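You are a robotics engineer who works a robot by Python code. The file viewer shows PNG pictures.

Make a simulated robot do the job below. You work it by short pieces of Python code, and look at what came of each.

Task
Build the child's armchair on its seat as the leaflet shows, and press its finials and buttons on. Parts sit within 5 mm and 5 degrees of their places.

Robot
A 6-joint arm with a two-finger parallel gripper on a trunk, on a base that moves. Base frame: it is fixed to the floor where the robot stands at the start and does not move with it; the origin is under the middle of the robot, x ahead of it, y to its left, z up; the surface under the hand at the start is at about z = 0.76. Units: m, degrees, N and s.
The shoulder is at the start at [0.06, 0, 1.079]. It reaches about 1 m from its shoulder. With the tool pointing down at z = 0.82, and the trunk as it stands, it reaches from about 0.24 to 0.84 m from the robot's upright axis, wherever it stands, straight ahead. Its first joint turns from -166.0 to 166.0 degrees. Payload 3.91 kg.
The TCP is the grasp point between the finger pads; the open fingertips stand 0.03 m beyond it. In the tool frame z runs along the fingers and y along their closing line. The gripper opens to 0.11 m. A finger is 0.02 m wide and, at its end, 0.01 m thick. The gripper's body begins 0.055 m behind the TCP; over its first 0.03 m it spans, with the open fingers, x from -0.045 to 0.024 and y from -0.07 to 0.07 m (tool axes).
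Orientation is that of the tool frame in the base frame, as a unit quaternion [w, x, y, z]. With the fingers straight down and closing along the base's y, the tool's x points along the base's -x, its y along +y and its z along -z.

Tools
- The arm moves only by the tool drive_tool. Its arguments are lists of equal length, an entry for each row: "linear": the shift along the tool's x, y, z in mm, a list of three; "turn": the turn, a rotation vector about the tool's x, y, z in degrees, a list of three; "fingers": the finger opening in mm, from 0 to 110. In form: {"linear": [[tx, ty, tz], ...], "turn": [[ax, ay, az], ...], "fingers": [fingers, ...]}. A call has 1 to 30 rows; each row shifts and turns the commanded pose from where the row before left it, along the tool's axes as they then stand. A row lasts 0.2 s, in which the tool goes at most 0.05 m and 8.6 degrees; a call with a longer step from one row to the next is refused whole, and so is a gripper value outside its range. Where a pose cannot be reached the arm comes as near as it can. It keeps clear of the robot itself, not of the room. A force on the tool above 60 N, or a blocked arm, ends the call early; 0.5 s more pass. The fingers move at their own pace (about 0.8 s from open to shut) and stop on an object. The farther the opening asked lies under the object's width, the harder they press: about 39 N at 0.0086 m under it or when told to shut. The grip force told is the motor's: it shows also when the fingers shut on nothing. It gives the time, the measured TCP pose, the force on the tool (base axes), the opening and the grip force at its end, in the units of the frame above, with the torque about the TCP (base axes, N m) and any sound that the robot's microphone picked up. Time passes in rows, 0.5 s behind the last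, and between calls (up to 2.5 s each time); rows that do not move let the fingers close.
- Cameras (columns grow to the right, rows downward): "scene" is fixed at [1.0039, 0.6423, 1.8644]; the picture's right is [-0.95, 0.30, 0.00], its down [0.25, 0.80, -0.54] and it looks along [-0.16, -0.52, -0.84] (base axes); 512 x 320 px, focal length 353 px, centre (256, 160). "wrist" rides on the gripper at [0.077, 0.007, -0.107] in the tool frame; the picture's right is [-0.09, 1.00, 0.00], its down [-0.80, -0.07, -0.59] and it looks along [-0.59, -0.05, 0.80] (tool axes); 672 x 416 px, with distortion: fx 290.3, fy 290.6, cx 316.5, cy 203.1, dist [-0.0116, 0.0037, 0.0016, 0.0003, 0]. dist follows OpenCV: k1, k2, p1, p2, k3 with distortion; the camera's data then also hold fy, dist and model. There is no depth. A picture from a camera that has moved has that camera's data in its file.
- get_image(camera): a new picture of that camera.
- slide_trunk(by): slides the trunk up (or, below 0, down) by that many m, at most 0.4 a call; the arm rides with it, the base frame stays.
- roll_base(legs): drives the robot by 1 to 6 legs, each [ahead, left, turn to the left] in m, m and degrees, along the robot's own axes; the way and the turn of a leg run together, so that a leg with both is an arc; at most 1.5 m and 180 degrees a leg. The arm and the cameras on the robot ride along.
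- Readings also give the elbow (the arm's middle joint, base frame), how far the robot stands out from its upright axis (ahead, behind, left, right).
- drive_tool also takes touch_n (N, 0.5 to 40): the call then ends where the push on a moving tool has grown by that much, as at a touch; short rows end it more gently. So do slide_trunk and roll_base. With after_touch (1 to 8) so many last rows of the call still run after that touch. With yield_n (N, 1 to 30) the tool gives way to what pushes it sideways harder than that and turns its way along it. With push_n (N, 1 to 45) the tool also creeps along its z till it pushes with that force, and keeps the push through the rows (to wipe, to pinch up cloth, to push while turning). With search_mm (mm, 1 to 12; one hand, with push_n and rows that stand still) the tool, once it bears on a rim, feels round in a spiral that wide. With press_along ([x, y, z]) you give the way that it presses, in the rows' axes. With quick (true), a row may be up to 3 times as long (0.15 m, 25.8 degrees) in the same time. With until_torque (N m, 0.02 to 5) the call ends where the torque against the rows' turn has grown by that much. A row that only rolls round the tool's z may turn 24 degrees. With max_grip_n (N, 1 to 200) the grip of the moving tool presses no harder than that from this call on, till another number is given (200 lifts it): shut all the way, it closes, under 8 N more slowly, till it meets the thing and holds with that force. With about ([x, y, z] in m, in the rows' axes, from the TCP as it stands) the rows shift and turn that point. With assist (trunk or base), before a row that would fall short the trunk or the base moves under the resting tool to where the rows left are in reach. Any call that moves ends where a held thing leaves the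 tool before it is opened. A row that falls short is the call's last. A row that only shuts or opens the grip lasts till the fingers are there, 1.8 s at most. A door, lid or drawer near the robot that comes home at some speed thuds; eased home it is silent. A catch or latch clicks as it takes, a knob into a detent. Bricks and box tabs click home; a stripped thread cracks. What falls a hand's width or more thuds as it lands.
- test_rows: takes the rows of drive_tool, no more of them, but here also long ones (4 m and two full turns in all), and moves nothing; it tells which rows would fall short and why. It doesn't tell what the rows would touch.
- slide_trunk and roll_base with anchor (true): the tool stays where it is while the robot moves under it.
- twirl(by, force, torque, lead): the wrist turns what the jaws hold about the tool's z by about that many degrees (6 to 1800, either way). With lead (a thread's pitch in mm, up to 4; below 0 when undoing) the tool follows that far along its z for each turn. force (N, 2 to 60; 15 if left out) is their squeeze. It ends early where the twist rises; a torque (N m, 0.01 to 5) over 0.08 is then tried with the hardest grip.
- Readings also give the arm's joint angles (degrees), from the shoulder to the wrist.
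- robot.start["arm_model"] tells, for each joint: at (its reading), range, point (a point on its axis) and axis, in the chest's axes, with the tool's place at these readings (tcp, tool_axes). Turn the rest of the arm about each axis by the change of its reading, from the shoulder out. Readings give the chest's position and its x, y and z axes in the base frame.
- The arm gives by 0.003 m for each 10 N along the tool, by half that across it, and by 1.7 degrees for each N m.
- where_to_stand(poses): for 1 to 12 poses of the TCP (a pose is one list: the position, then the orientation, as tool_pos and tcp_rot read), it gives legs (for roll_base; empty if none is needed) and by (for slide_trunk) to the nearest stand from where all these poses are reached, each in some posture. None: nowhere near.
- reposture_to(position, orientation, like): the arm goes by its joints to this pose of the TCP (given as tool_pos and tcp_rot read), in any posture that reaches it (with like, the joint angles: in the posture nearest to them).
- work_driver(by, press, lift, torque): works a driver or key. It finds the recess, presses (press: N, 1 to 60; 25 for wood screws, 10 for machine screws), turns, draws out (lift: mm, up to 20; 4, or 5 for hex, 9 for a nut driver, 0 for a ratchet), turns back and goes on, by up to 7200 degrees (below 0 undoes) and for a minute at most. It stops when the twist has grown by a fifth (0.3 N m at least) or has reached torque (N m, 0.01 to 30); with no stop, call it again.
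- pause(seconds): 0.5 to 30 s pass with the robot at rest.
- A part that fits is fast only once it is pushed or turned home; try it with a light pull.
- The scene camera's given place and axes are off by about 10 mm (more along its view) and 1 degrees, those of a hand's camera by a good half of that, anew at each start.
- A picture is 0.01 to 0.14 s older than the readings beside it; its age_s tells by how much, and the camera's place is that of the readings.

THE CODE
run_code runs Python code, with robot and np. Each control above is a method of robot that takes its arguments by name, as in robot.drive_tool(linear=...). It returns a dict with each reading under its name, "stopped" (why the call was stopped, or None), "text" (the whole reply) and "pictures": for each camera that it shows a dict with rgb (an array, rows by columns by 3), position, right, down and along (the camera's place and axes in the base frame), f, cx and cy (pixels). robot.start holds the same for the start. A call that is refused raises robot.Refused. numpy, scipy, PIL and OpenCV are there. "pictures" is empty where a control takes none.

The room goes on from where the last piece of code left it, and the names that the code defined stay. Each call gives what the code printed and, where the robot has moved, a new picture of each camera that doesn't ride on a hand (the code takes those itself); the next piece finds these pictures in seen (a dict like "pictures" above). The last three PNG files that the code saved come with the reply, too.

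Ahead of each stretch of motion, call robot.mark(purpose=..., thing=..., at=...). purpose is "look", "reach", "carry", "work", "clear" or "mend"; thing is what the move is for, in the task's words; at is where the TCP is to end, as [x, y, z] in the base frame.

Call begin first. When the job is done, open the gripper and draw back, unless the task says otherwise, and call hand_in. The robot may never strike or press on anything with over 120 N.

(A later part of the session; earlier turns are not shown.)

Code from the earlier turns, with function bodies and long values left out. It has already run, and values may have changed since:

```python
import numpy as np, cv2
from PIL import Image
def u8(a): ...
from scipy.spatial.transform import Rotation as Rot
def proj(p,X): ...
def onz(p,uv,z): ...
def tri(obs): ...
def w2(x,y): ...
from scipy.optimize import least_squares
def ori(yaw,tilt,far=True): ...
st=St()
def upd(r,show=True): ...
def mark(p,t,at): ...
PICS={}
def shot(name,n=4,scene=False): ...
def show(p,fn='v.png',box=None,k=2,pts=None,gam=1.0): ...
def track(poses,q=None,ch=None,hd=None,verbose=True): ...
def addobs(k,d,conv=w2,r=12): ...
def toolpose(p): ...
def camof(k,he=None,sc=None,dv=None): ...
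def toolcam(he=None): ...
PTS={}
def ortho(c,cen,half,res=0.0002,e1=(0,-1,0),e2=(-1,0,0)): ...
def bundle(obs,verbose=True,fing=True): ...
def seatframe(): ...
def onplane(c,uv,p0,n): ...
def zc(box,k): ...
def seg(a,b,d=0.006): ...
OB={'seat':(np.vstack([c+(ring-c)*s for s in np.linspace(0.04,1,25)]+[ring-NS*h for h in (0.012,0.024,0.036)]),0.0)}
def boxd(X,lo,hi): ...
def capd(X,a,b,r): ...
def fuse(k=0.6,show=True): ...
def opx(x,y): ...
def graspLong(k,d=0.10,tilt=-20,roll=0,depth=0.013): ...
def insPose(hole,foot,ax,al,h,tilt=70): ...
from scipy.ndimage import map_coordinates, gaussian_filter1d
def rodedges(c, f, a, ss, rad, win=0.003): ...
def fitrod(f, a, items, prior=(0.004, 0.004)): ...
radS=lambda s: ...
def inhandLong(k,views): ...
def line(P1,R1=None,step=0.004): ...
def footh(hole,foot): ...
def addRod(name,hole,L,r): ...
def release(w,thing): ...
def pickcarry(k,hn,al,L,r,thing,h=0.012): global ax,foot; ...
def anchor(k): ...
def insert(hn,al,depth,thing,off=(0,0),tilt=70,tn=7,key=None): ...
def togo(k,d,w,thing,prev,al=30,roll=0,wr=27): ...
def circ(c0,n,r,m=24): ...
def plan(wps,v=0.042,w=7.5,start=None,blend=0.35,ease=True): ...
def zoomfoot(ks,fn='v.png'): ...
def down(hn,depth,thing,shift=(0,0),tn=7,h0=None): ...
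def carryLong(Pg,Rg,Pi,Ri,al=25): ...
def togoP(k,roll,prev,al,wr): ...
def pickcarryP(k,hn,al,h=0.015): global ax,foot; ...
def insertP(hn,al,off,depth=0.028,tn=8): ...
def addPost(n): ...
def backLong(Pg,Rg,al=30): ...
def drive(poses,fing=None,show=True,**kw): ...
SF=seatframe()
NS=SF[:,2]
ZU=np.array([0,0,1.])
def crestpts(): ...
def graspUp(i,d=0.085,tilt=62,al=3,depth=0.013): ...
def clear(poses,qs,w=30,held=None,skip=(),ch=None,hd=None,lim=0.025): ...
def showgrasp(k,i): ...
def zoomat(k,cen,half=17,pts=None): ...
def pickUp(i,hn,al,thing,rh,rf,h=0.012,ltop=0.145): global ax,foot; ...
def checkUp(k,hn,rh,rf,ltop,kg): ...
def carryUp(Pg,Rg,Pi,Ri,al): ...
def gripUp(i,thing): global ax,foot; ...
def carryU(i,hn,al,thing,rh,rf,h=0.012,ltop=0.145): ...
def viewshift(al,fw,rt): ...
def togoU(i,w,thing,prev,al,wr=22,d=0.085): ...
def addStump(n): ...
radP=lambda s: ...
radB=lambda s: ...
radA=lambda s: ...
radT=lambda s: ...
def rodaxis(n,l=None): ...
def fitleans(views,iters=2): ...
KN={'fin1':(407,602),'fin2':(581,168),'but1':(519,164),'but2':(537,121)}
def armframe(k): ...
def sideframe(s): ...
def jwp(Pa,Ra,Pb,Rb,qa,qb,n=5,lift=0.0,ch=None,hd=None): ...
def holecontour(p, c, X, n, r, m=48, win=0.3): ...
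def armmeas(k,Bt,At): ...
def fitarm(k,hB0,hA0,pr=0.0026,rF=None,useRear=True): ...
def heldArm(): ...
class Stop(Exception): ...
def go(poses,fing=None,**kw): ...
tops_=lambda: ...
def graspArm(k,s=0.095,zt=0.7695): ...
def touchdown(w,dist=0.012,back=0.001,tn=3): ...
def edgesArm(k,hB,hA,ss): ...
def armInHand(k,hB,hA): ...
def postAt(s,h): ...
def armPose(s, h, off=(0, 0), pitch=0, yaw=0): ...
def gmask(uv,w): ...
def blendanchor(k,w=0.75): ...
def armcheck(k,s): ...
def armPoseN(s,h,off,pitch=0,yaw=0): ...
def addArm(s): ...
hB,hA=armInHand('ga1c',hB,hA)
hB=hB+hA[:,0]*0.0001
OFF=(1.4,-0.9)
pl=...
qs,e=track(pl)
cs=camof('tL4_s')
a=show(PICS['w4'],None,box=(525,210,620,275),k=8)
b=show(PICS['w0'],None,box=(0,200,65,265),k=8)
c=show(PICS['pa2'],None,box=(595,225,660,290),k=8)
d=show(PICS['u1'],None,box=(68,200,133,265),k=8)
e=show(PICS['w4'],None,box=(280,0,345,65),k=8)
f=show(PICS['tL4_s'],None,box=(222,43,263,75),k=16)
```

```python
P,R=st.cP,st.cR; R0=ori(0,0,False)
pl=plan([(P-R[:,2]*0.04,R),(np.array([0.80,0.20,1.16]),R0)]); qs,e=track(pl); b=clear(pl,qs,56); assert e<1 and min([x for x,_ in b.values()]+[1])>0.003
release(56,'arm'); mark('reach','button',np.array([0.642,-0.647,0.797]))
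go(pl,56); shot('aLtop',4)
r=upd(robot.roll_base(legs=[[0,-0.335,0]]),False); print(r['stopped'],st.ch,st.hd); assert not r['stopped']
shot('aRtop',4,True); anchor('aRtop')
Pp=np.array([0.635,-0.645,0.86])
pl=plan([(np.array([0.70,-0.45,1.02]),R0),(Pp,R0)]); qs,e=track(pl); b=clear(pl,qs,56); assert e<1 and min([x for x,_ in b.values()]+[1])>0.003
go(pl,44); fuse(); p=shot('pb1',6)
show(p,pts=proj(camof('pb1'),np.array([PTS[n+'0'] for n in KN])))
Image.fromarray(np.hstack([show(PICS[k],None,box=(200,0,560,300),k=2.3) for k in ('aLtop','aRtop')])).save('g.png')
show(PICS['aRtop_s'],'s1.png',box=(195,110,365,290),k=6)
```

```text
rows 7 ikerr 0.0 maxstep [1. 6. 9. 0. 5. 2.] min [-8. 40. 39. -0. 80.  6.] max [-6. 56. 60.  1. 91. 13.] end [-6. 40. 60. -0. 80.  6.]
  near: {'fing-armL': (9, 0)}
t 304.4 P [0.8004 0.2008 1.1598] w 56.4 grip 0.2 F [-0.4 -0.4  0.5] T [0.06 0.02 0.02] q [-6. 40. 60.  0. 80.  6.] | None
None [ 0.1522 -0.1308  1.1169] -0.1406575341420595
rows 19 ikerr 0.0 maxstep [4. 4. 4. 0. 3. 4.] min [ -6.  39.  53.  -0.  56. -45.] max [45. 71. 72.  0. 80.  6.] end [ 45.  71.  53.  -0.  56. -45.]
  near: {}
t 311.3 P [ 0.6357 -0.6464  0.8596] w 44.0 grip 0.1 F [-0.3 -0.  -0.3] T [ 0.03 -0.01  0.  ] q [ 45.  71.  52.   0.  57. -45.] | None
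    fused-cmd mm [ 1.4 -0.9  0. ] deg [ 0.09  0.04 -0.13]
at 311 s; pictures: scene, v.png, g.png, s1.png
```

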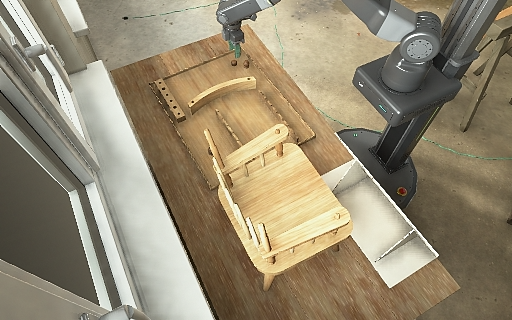

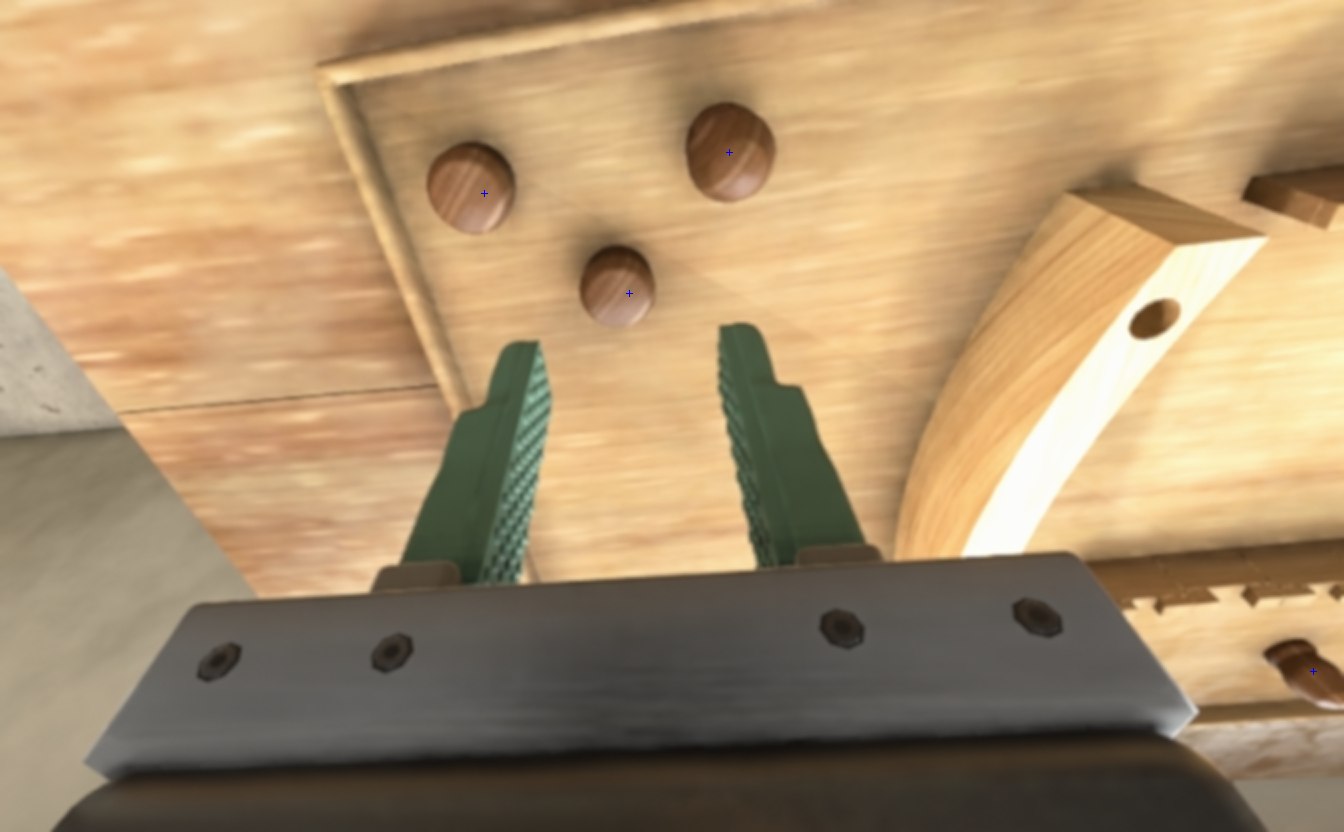

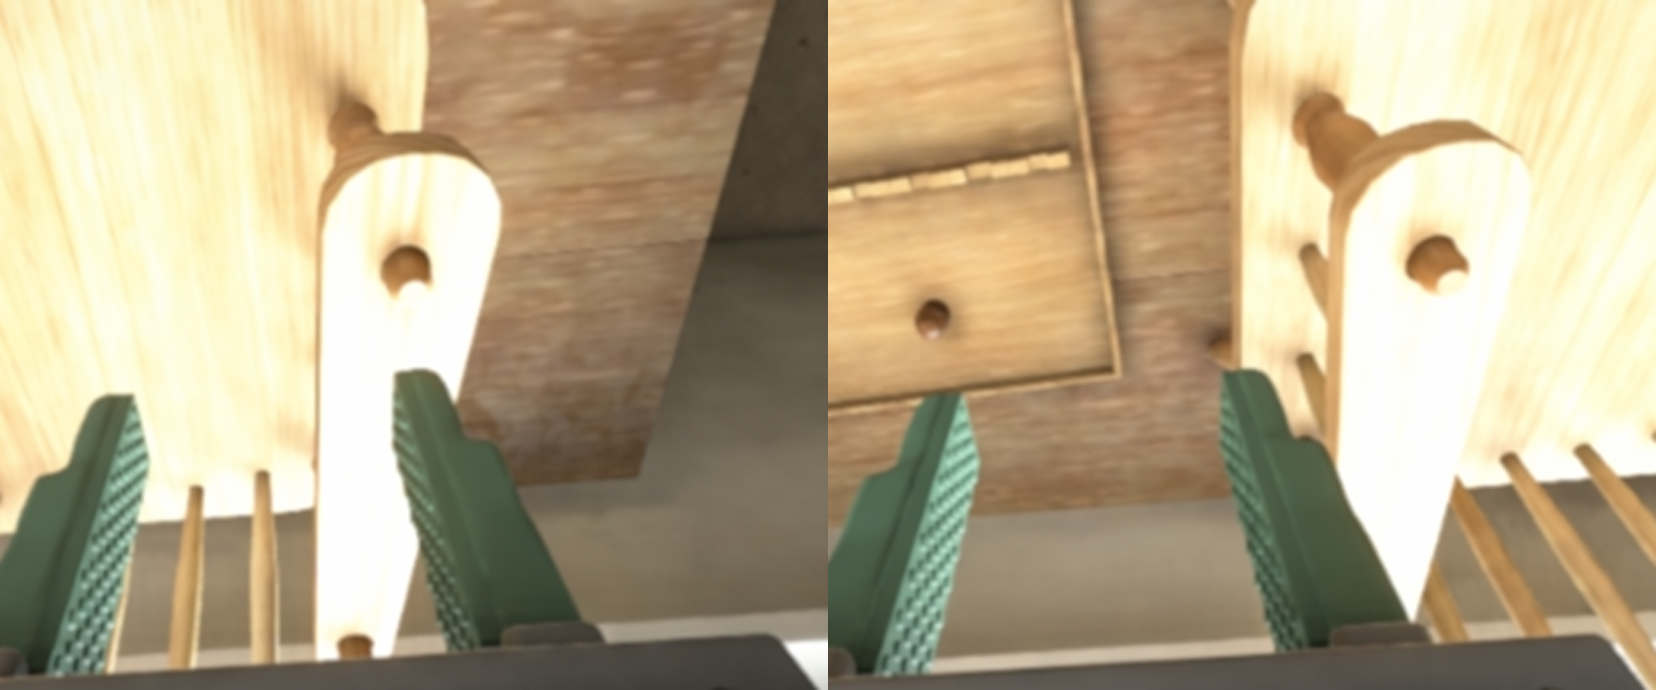

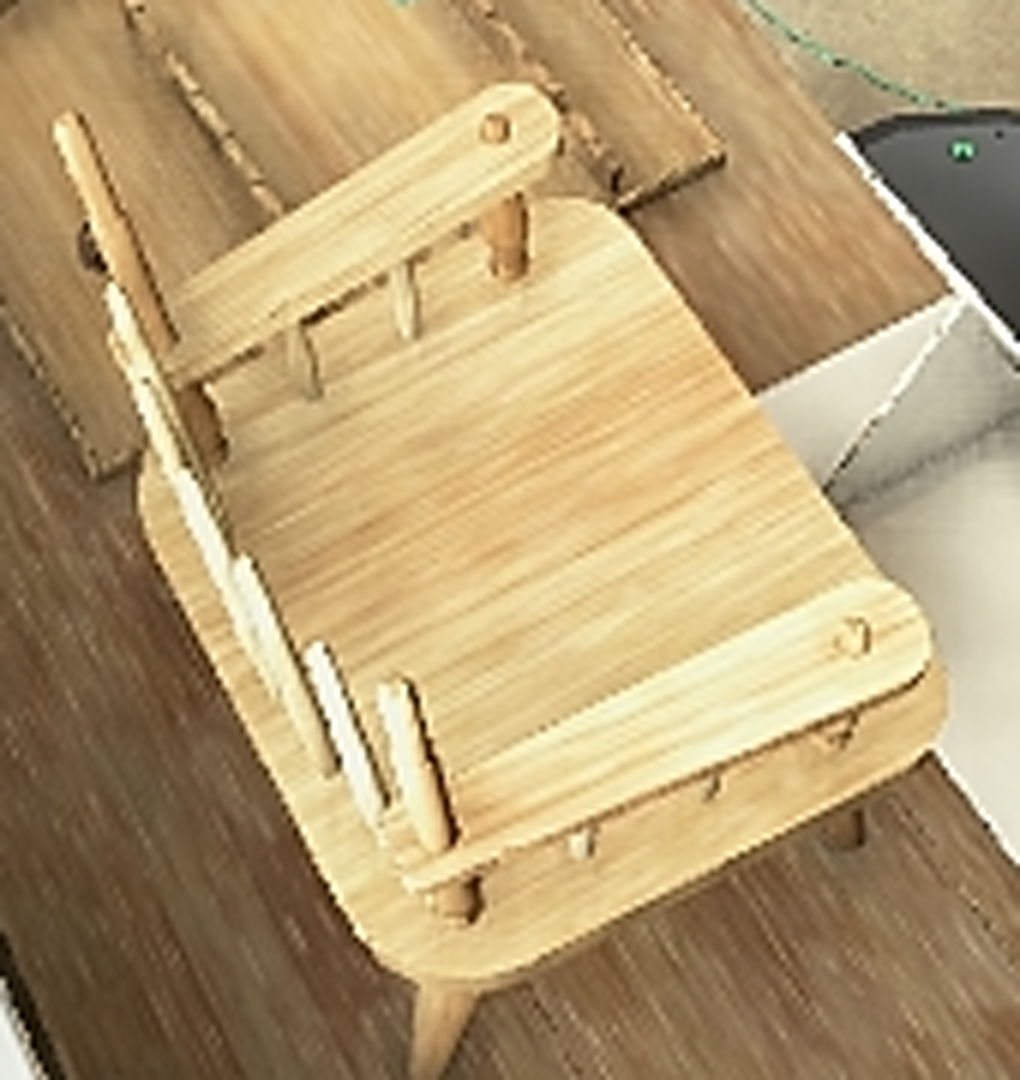

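```python
def silh(p,uv,r=30,frac=0.5,ch=1):
    x,y=int(round(uv[0])),int(round(uv[1])); x0,y0=max(x-r,0),max(y-r,0); sub=p['rgb'][y0:y+r+1,x0:x+r+1]; k=4
    g=cv2.resize(sub[...,ch].astype(np.float32),None,fx=k,fy=k,interpolation=cv2.INTER_CUBIC); out=[]
    gm=cv2.GaussianBlur(cv2.resize(sub.astype(np.float32),None,fx=k,fy=k,interpolation=cv2.INTER_CUBIC),(0,0),2)
    c0=np.array([(uv[0]-x0+.5)*k-.5,(uv[1]-y0+.5)*k-.5])
    return gm,c0,(x0,y0,k)
def edgepts(p,poly,win=3.0):
    # refine a predicted outline (px) to the strongest colour edge along its normals
    c=poly.mean(0); out=[]
    for i in range(len(poly)):
        t=poly[(i+1)%len(poly)]-poly[i-1]; n=np.array([t[1],-t[0]]); n/=np.linalg.norm(n)+1e-9
        if n@(poly[i]-c)<0: n=-n
        s=np.arange(-win,win,0.1); uv=poly[i]+s[:,None]*n
        pr=np.array([map_coordinates(p['rgb'][...,j],[uv[:,1],uv[:,0]],order=1,mode='nearest') for j in range(3)])
        g=np.linalg.norm(gaussian_filter1d(pr,5,axis=1,order=1),axis=0)*10; j=np.argmax(g)
        if g[j]>6 and 2<j<len(s)-3: out.append(np.r_[uv[j],n])
    return np.array(out)
def solidpts(c,X,axs,prof): return proj(c,np.vstack([circ(X+axs*h,axs,r,48) for h,r in prof]))
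def outline(P2,m=48):
    hull=cv2.convexHull(P2.astype(np.float32))[:,0,:]; hull=np.vstack([hull,hull[:1]]); L=np.r_[0,np.cumsum(np.linalg.norm(np.diff(hull,axis=0),axis=1))]
    t=np.linspace(0,L[-1],m,endpoint=False); return np.c_[np.interp(t,L,hull[:,0]),np.interp(t,L,hull[:,1])]
def supres(P2,E): return (P2@E[:,2:].T).max(0)-(E[:,:2]*E[:,2:]).sum(1)
ZT=0.766
x=np.array([0.6385,-0.651,0.6005,-0.693,0.0105,0.012,0.011,0.006,0.013,0.018])
def prof_(x): return [(0,x[4]),(x[7],x[5]),(x[8],x[6]),(x[9],0.006)]
for it in range(3):
    E={(k,j):edgepts(PICS[k],outline(solidpts(camof(k),np.r_[x[2*j:2*j+2],ZT],ZU,prof_(x))),4 if it==0 else 2.5) for k in ('pb1','w4') for j in (0,1)}
    x0_=x.copy(); s=least_squares(lambda y:np.r_[np.concatenate([supres(solidpts(camof(k),np.r_[y[2*j:2*j+2],ZT],ZU,prof_(y)),e)/0.4 for (k,j),e in E.items()]),(y-x0_)/0.003],x,x_scale=0.001,loss='soft_l1'); x=s.x
print(x,np.median(np.abs(s.fun))*0.4); BPROF=prof_(x); BUT={1:np.r_[x[:2],ZT],2:np.r_[x[2:4],ZT]}
c=camof('pb1'); a=show(c,None,box=(150,20,400,180),k=4,pts=np.vstack([outline(solidpts(c,BUT[j],ZU,BPROF)) for j in BUT]))
print('rim',[onz(c,w2(*u),0.778).round(4) for u in ((343,88),(400,232),(500,55))])
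ims=[]
for k,n in (('aLtop','stL'),('aRtop','stR')):
  for h in (0.1275,0.140):
    c=camof(k); im=u8(ortho(c,PTS[n]+NS*h,0.0125,0.0001,e1=-SF[:,1],e2=-SF[:,0])).copy(); im[125,::4]=(0,0,255); im[::4,125]=(0,0,255); ims.append(im)
Image.fromarray(np.vstack([a,np.hstack(ims)])).save('v.png')
```

```text
[ 0.6406 -0.6515  0.6029 -0.6931  0.0121  0.0131  0.0125  0.0079  0.0144  0.0182] 0.21175321138848346
rim [array([ 0.5715, -0.7212,  0.778 ]), array([ 0.6131, -0.7187,  0.778 ]), array([ 0.568 , -0.6755,  0.778 ])]
at 311 s; pictures: v.png
```

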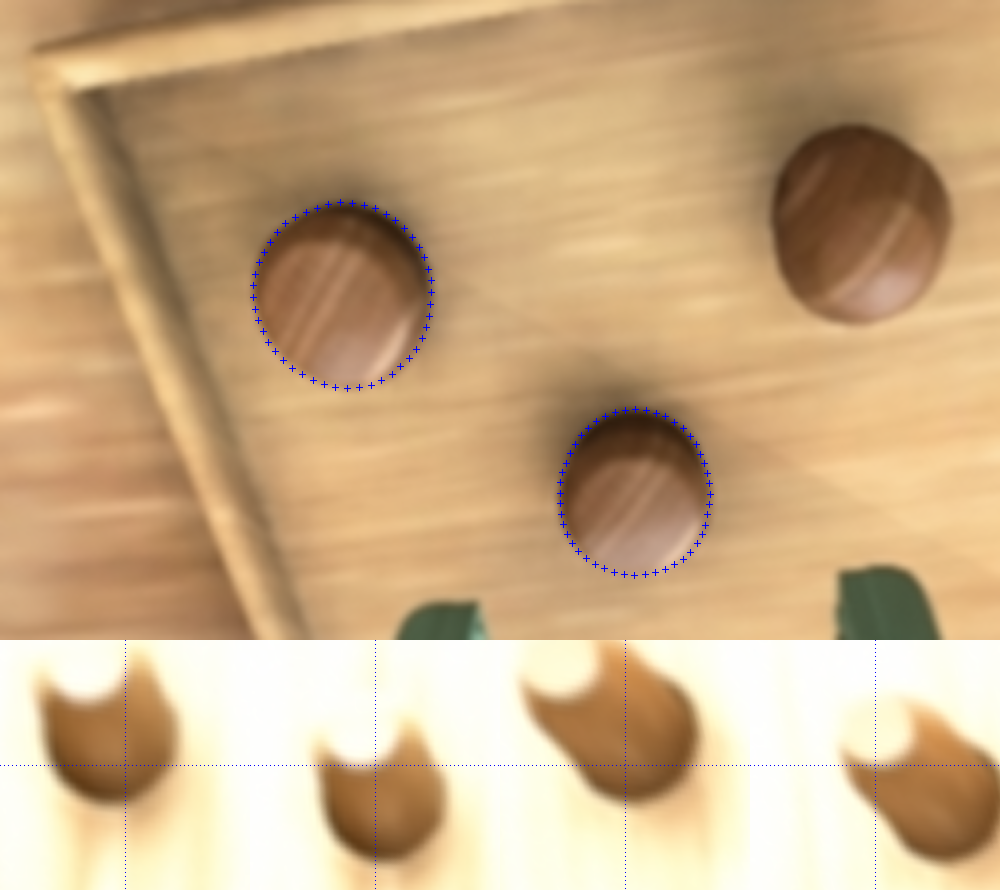

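```python
def graspKnob(X,yaw=0,gap=0.0025): return X+ZU*(gap+0.0285),ori(yaw,0,False)
def knobInHand(k,kb,ka,prof):
    tc=toolcam(); p=PICS[k]
    for it in range(2):
        E=edgepts(p,outline(solidpts(tc,kb,ka,prof)),3.5 if it==0 else 2); E=E[np.abs(E[:,3])>0.6]
        s=least_squares(lambda y:np.r_[supres(solidpts(tc,kb+y,ka,prof),E)/0.4,y/[0.003,0.0004,0.0007]],np.zeros(3),x_scale=0.001,loss='soft_l1'); kb=kb+s.x
    print(k,'in hand',(kb*1000).round(2),len(E),np.median(np.abs(s.fun)).round(2)); return kb
def knobPose(tip,h,yaw,off=(0,0),tilt=0):
    R=SF@ori(yaw,tilt,False); cur=R@ka; R=Rot.from_rotvec(np.cross(cur,NS)).as_matrix()@R
    return tip+NS*h+SF@np.array([off[0],off[1],0])/1000-R@kb,R
TIP={'L':PTS['stL']+SF@np.array([0.0033,0.0012,0.140]),'R':PTS['stR']+SF@np.array([0.0033,-0.0003,0.140])}
def pickKnob(X,yaw,w,prof,thing,key,pre=None):
    global kb,ka
    Pg,Rg=graspKnob(X,yaw)
    pl=plan((pre or [])+[(Pg+ZU*0.035,Rg),(Pg,Rg)]); qs,e=track(pl); b=clear(pl,qs,w,skip=('table','rim',key)); assert e<1 and min([x for x,_ in b.values()]+[1])>0.002
    mark('reach',thing,Pg); go(pl,w); fuse(); shot('g'+key)
    c=camof('g'+key); kb=c['TR'].T@(X-c['TP']); ka=c['TR'].T@ZU; print(kb)
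    go([(st.cP,st.cR)],0); shot('g'+key+'c'); c=camof('g'+key+'c'); kb=(kb+c['TR'].T@(X-c['TP'])+st.cR.T@(X-st.cP))/3; kb[1]=0; ka=np.array([0,0,-1.])
    kb=knobInHand('g'+key+'c',kb,ka,prof); OB.pop(key)
def lookTip(k,tip,prof):
    p=shot(k,6,True); c=camof(k); kb2=knobInHand(k,kb,ka,prof)
    a=show(p,None,box=(240,110,400,260),k=5,pts=np.vstack([outline(solidpts(toolcam(),kb2,ka,prof),24),proj(c,circ(tip,NS,0.0037,12))]))
    im=u8(ortho(c,tip,0.0125,0.0000333,e1=-SF[:,1],e2=-SF[:,0])).copy()[:750,:750]
    for j in range(-10,11,2): im[375+j*30,::(3 if j==0 else 10)]=(0,0,255); im[::(3 if j==0 else 10),375+j*30]=(0,0,255)
    Image.fromarray(np.hstack([a,im])).save('v.png')
    print('knob vs tip (fused)',(SF.T@(c['TP']+c['TR']@kb2-tip)*1000).round(2)); return kb2
for j in BUT: OB['but%d'%j]=(seg(BUT[j]+ZU*0.008,BUT[j]+ZU*0.009),0.0131)
pickKnob(BUT[1],0,38,BPROF,'button','but1')
Pi,Ri=knobPose(TIP['L'],0.030,0)
pl=plan([(st.cP+ZU*0.06,st.cR),(np.array([0.72,-0.25,1.15]),R0),(np.array([0.765,0.05,1.17]),Ri),(Pi,Ri)]); qs,e=track(pl); b=clear(pl,qs,26,[(kb+ka*0.009,kb+ka*0.01,0.0131)],skip=('table',)); assert e<1 and min([x for x,_ in b.values()]+[1])>0.002
mark('carry','button',knobPose(TIP['L'],-0.0125,0)[0]); go(pl,0); fuse()
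kb=lookTip('kL',TIP['L'],BPROF)
```

```text
rows 5 ikerr 0.0 maxstep [0. 3. 2. 0. 1. 0.] min [ 45.  71.  49.  -0.  53. -45.] max [ 45.  78.  52.   0.  57. -45.] end [ 45.  78.  49.  -0.  53. -45.]
  near: {'fing-fin2': (21, 4), 'fing-but2': (18, 3)}
t 312.6 P [ 0.6412 -0.6536  0.7978] w 38.3 grip 0.1 F [-0.7  0.3 -0.1] T [ 0.    0.01 -0.03] q [ 45.  78.  48.   0.  54. -45.] | None
    fused-cmd mm [ 0.2 -1.1  0.6] deg [ 0.08 -0.16 -0.12]
[0.0003 0.0011 0.0316]
t 313.4 P [ 0.6412 -0.6541  0.7976] w 24.7 grip 39.2 F [ 0.6 -0.5 -0.2] T [ 0.   -0.05  0.04] q [ 45.  78.  48.   0.  54. -45.] | None
gbut1c in hand [ 0.96 -0.28 30.  ] 26 0.22
rows 29 ikerr 0.0 maxstep [4. 5. 7. 1. 3. 4.] min [-37.  33.  25.  -0.  54. -45.] max [ 45.  78.  77.   4. 100.  37.] end [-37.  59.  25.   4. 100.  37.]
  near: {'fing-fin2': (24, 0), 'fing-but2': (21, 0), 'held0-stL': (22, 28)}
t 320.3 P [0.7944 0.2412 1.1553] w 24.7 grip 39.2 F [ 0.7 -0.1 -0.2] T [-0.01 -0.02  0.  ] q [-37.  58.  27.   3.  99.  37.] | None
    fused-cmd mm [-1.3  1.1 -0.9] deg [-0.04 -0.27  0.05]
kL in hand [-0.01 -0.38 31.41] 24 0.24
knob vs tip (fused) [-0.09  0.94 27.59]
at 320 s; pictures: scene, v.png
```

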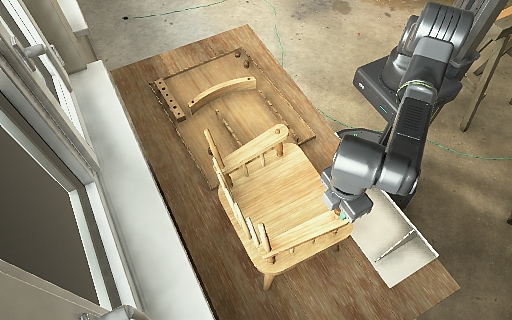

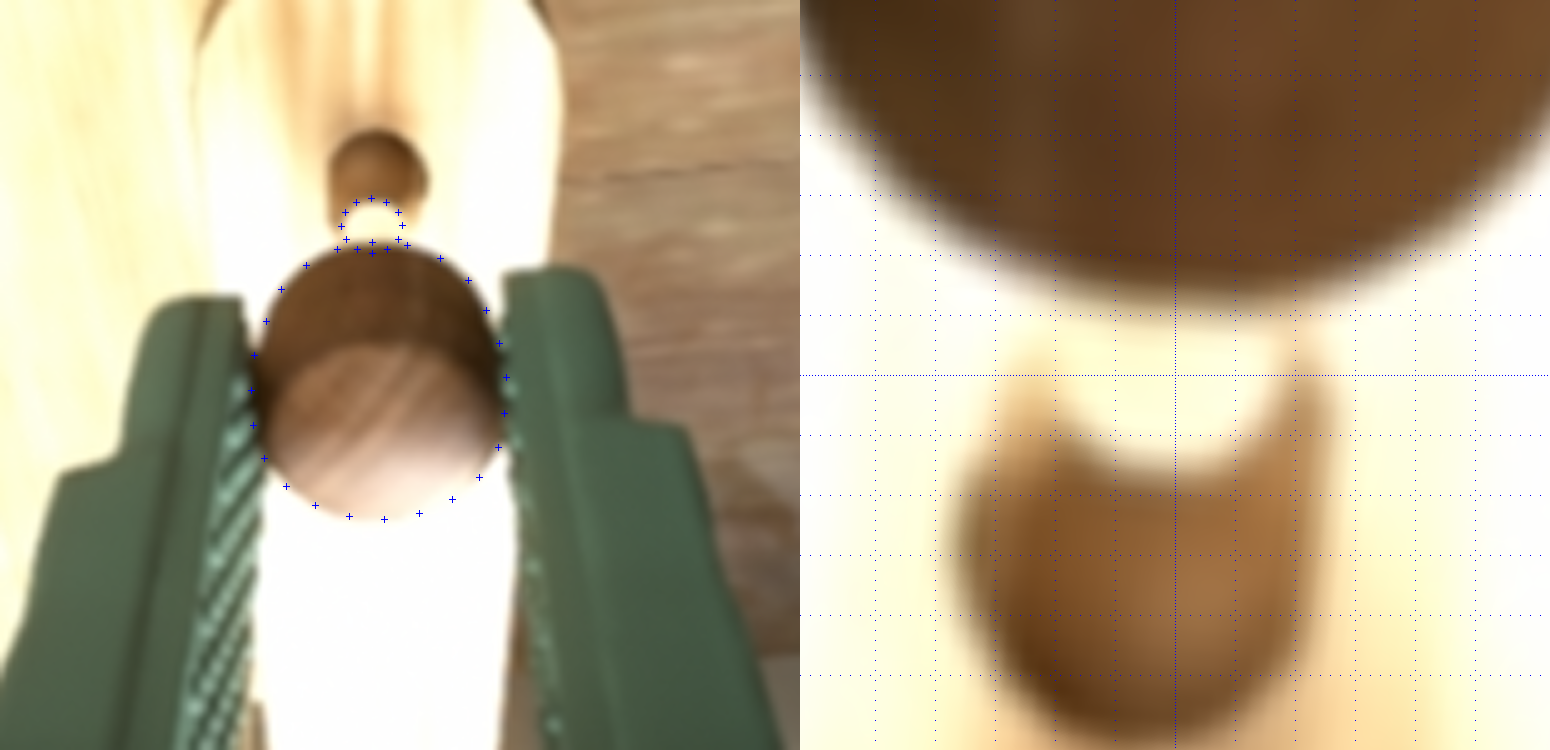

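```python
def knobh(tip): return (SF.T@(st.P+st.R@kb-tip)*1000).round(1)
anchor('kL'); mark('work','button',knobPose(TIP['L'],-0.0125,0)[0])
go(plan([knobPose(TIP['L'],0.003,0,(0.3,0))],v=0.015),0)
r=drive(plan([knobPose(TIP['L'],-0.020,0,(0.3,0))],v=0.0025,ease=False),0,touch_n=15); print(knobh(TIP['L']),(SF.T@st.F).round(1))
p=shot('kL1'); knobInHand('kL1',kb,ka,BPROF); c=camof('kL1'); print((SF.T@(c['TP']+c['TR']@kb-TIP['L'])*1000).round(1)); show(p,box=(240,110,400,260),k=5)
```

```text
t 321.4 P [0.7915 0.239  1.1316] w 24.7 grip 39.0 F [-0.4  0.7 -0.3] T [ 0.04  0.04 -0.01] q [-37.  59.  30.   4.  96.  37.] | None
t 324.2 P [0.7915 0.2383 1.1167] w 24.7 grip 39.5 F [-0.2  0.2  1. ] T [-0.04 -0.   -0.04] q [-37.  59.  32.   4.  94.  37.] | stopped in row 10: the force on the tool changed by as much as was asked; the commanded po
    ['heard: snap']
[  1.7  -1.8 -11.5] [-0.3  0.2  1. ]
kL1 in hand [ 0.93 -0.21 29.93] 26 0.24
[  0.7  -0.8 -11.7]
at 324 s; pictures: scene, v.png
```

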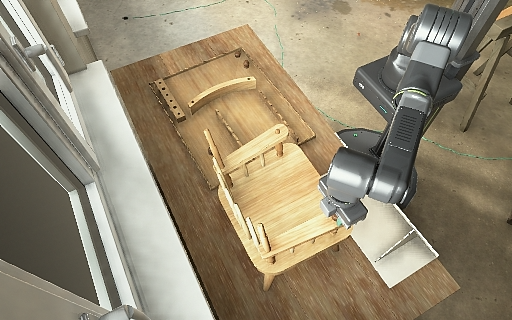

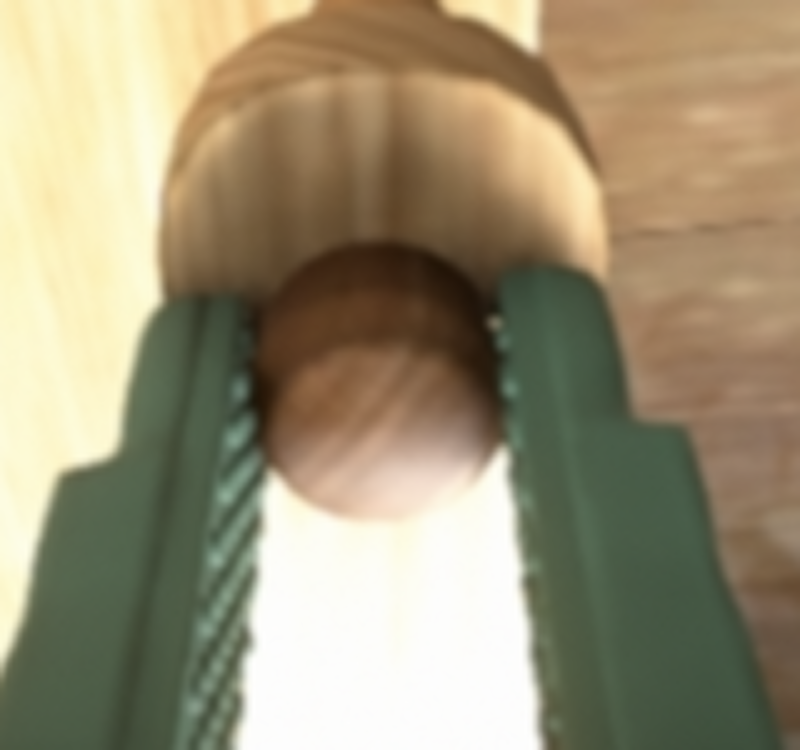

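```python
OB['butL']=(seg(TIP['L']-NS*0.004,TIP['L']-NS*0.003),0.0131)
P,R=st.cP,st.cR
release(38,'button')
pickKnob(BUT[2],-75,36,BPROF,'button','but2',pre=[(P-R[:,2]*0.045,R),(np.array([0.72,-0.15,1.16]),ori(-25,0,False)),(np.array([0.62,-0.62,0.92]),ori(-70,0,False))])
Pi,Ri=knobPose(TIP['R'],0.032,-20)
pl=plan([(st.cP+ZU*0.06,st.cR),(np.array([0.73,-0.22,1.16]),ori(-30,-3,False)),(Pi,Ri)]); qs,e=track(pl); b=clear(pl,qs,26,[(kb+ka*0.009,kb+ka*0.01,0.0131)],skip=('table',)); assert e<1 and min([x for x,_ in b.values()]+[1])>0.002
mark('carry','button',knobPose(TIP['R'],-0.0125,-20)[0]); go(pl,0); fuse()
kb2=lookTip('kR',TIP['R'],BPROF)
```

```text
rows 31 ikerr 0.0 maxstep [4. 5. 9. 0. 5. 1.] min [-37.  31.  27.  -0.  55.  25.] max [49. 79. 82.  4. 99. 37.] end [49. 79. 45. -0. 56. 25.]
  near: {'fing-stL': (12, 0), 'fing-armL': (18, 0), 'fing-butL': (6, 0)}
t 331.9 P [ 0.603  -0.6947  0.8002] w 35.4 grip 0.1 F [ 0.5 -0.3 -0.8] T [-0.    0.03  0.02] q [50. 79. 45. -0. 56. 25.] | None
t 332.5 P [ 0.6029 -0.6956  0.7986] w 35.4 grip 0.1 F [ 0.1 -0.8  0. ] T [-0.03 -0.   -0.01] q [50. 79. 45. -0. 56. 25.] | None
    fused-cmd mm [-0.3 -2.2  0.9] deg [0.12 0.22 0.14]
[0.0019 0.0009 0.0319]
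t 333.3 P [ 0.6021 -0.6942  0.7973] w 24.4 grip 38.9 F [ 0.6 -0.4 -0.6] T [ 0.03 -0.03  0.02] q [50. 79. 45. -0. 56. 25.] | None
gbut2c in hand [ 0.39 -0.21 30.72] 26 0.34
rows 24 ikerr 0.0 maxstep [4. 4. 5. 0. 3. 2.] min [-15.  34.  45.  -0.  56.  23.] max [50. 79. 77.  1. 88. 35.] end [-15.  43.  54.   1.  88.  35.]
  near: {'fing-rim': (3, 0), 'held0-rim': (12, 0), 'held0-stR': (23, 22)}
t 339.1 P [ 0.7967 -0.0421  1.1575] w 24.4 grip 38.8 F [ 0.2 -0.4 -0.6] T [-0.    0.03  0.  ] q [-15.  44.  55.   1.  88.  34.] | None
    fused-cmd mm [ 0.6 -0.8 -1.9] deg [-0.13  0.23 -0.19]
kR in hand [ 0.21 -0.32 30.77] 25 0.27
knob vs tip (fused) [ 0.8  -1.   30.15]
at 339 s; pictures: scene, v.png
```

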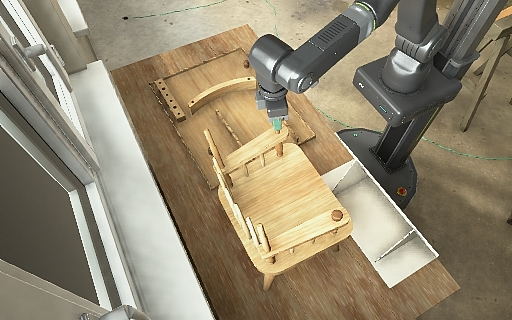

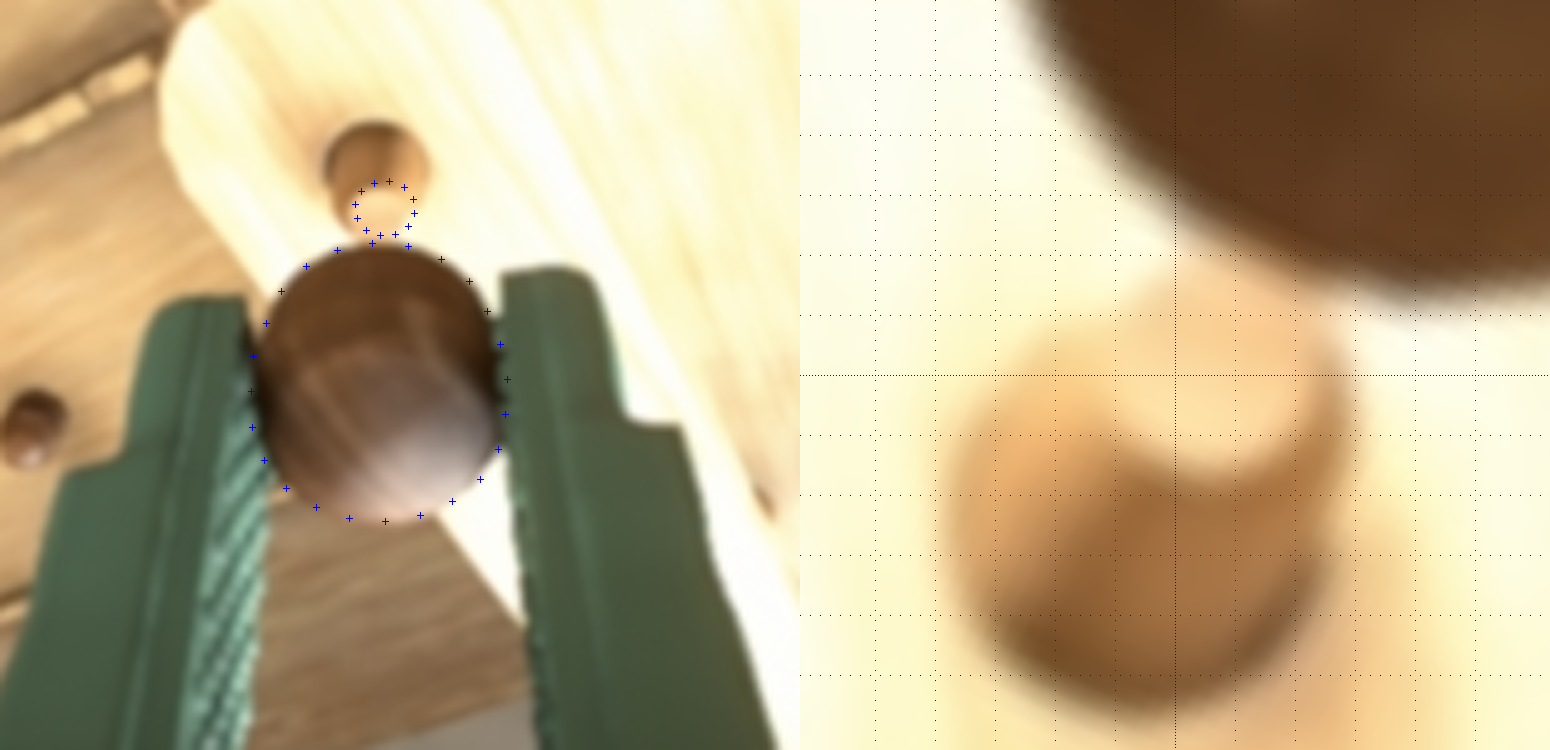

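```python
kb=np.array([0.0001,-0.0003,0.031]); anchor('kR'); mark('work','button',knobPose(TIP['R'],-0.0125,-20)[0])
go(plan([knobPose(TIP['R'],0.003,-20,(0.2,-1.3))],v=0.015),0)
r=drive(plan([knobPose(TIP['R'],-0.020,-20,(0.2,-1.3))],v=0.0025,ease=False),0,touch_n=15); print(knobh(TIP['R']),(SF.T@st.F).round(1))
p=shot('kR1'); knobInHand('kR1',kb,ka,BPROF); c=camof('kR1'); print((SF.T@(c['TP']+c['TR']@kb-TIP['R'])*1000).round(1)); show(p,box=(240,110,400,260),k=4)
ims=[ortho(camof(k),[0.77,-0.505,0.8162],(0.05,0.16),0.0003) for k in ('w4','pa1','pa2','pb1','aRtop_s')]
Image.fromarray(u8(np.hstack(ims))).save('h.png')
```

```text
t 340.4 P [ 0.7928 -0.041   1.1313] w 24.4 grip 38.8 F [ 0.3 -0.6 -0.7] T [0.   0.02 0.  ] q [-15.  44.  58.   2.  84.  34.] | None
t 343.1 P [ 0.7901 -0.0432  1.1162] w 24.1 grip 38.8 F [-0.4  0.9 -0.8] T [ 0.01 -0.01  0.02] q [-15.  45.  59.   2.  82.  34.] | stopped in row 10: the force on the tool changed by as much as was asked; the commanded po
    ['heard: snap']
[ -0.8  -2.1 -11.9] [-0.3  0.9 -0.8]
kR1 in hand [ 0.66 -0.28 30.13] 26 0.33
[ -0.9  -1.4 -11. ]
at 343 s; pictures: scene, v.png, h.png
```

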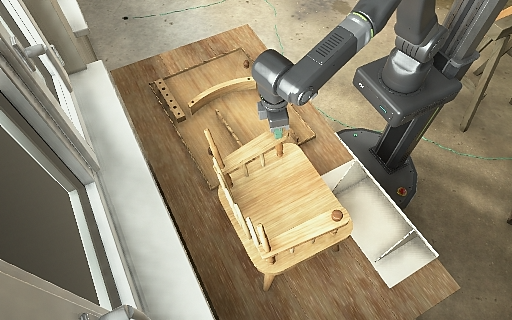

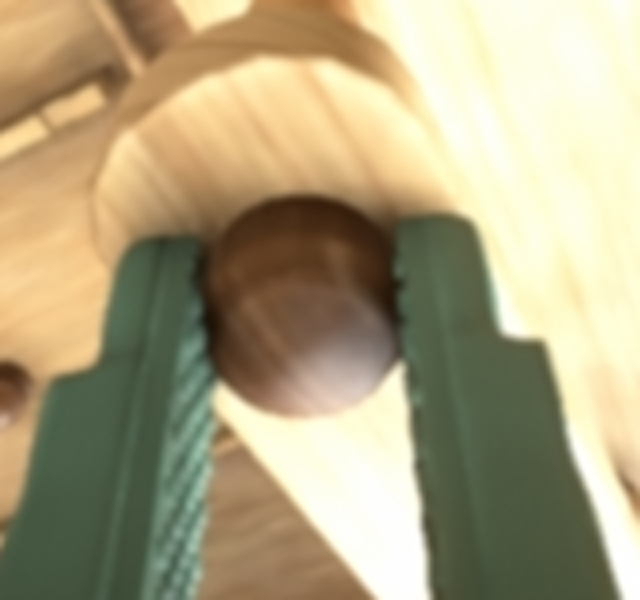

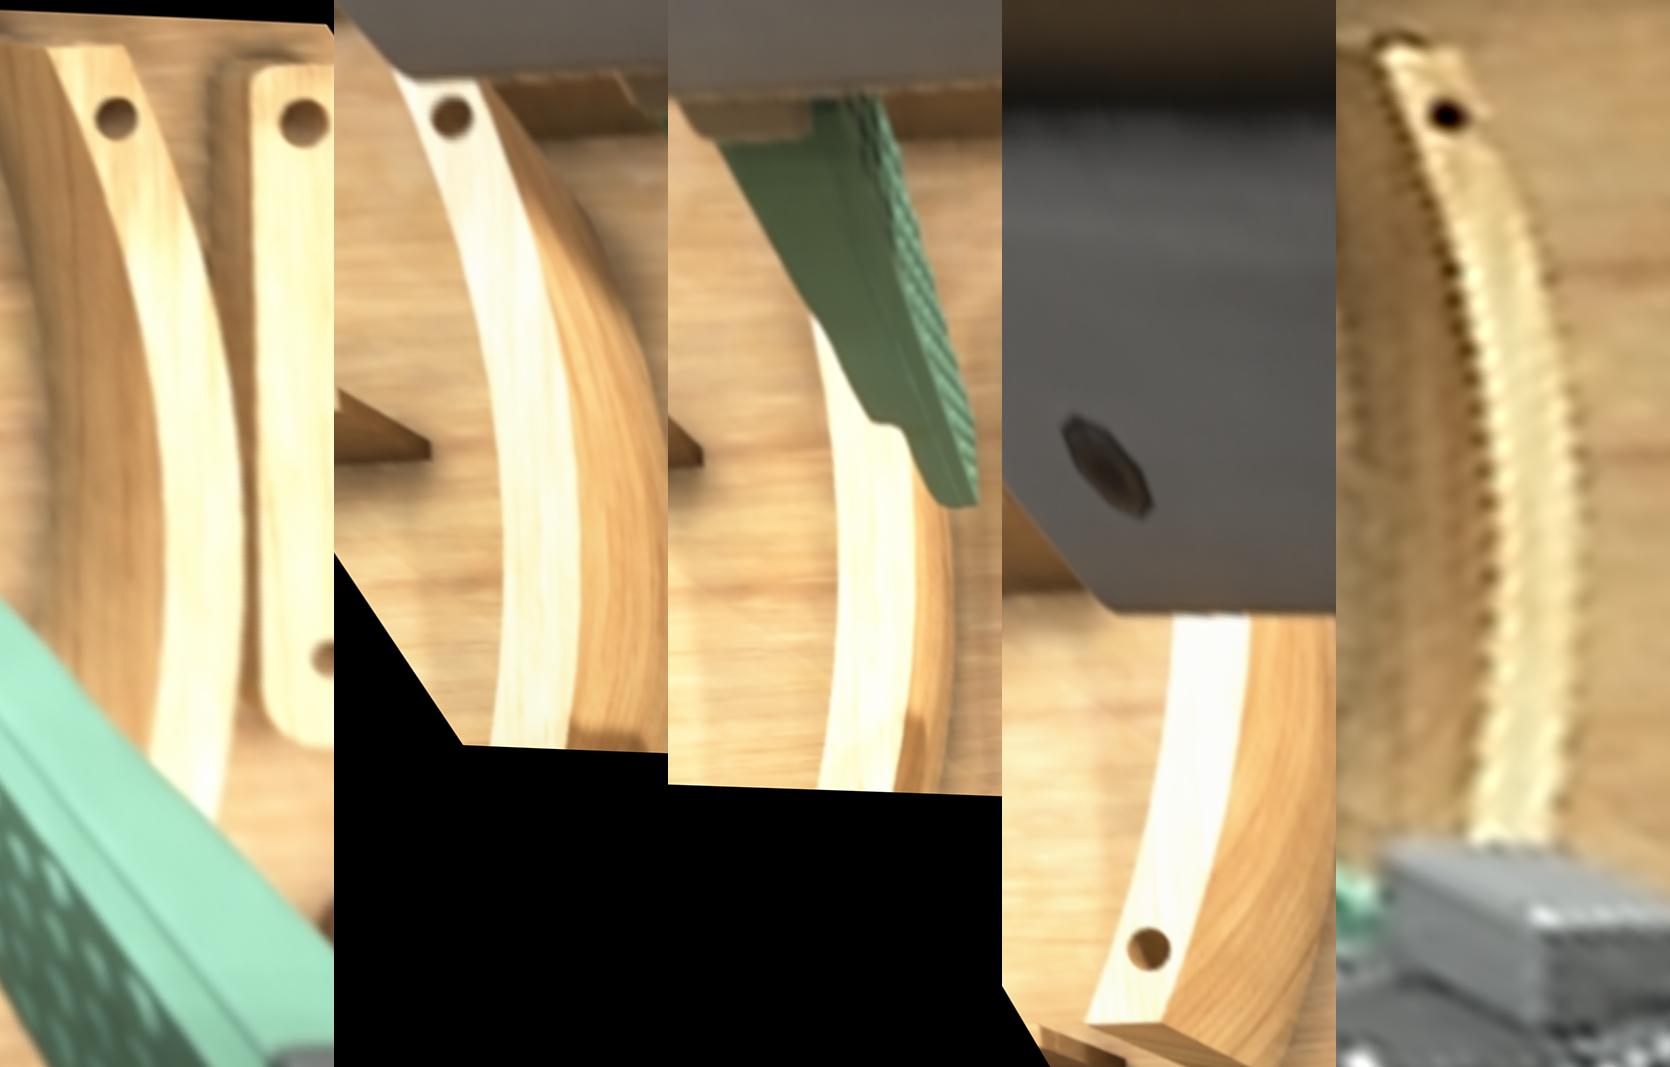

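```python
OB['butR']=(seg(TIP['R']-NS*0.004,TIP['R']-NS*0.003),0.0131)
def ortho2(c,cen,half,res):
    im=ortho(c,cen,half,res); hx,hy=half
    a=np.arange(-hx,hx,res);b=np.arange(-hy,hy,res); A_,B_=np.meshgrid(a,b); X=np.array(cen)+A_[...,None]*np.array([0,-1,0])+B_[...,None]*np.array([-1,0,0])
    d=(X-c['position']); ok=(d@c['along'])/np.linalg.norm(d,axis=2)>0.5; im=u8(im*ok[...,None]*1.4).copy()
    for g in np.arange(-1,2.5,0.2):
        x=int((cen[1]+hx-g)/res); y=int((cen[0]+hy-g)/res)
        if 0<=x<im.shape[1]: im[::6,x]=(0,0,255); cv2.putText(im,'%.1f'%g,(x,12),0,0.4,(255,0,0))
        if 0<=y<im.shape[0]: im[y,::6]=(0,0,255); cv2.putText(im,'%.1f'%g,(0,y),0,0.4,(255,0,0))
    return im
Image.fromarray(np.vstack([np.hstack([ortho2(camof(k),[0.6,1.1,0],(0.7,0.85),0.0025) for k in ks]) for ks in (('w0','w1','istL'),('iaL1','tL1','tL4'))])).save('h.png')
print('table left end',[onz(camof('w1'),w2(*u),0.76).round(3) for u in ((945,5),(893,285),(849,545))],onz(camof('w3'),w2(193,58),0.76).round(3),onz(camof('s0'),(1381/3,862/3),0.76).round(3))
print('sill corner',tri([(camof('ipL'),w2(137,47)),(camof('tL1'),w2(1344,340))]))
print('sill edge',tri([(camof('tR0'),w2(21,437)),(camof('s0'),(306/3,182/3))]))
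```

```text
table left end [array([0.513, 0.521, 0.76 ]), array([0.74, 0.52, 0.76]), array([1.124, 0.525, 0.76 ])] [1.13  0.524 0.76 ] [0.453 0.52  0.76 ]
sill corner (array([1.1065, 0.7038, 0.9702]), [0.0135, 0.0135])
sill edge (array([ 1.141 , -0.7128,  0.9497]), [0.002, 0.002])
at 343 s; pictures: h.png
```

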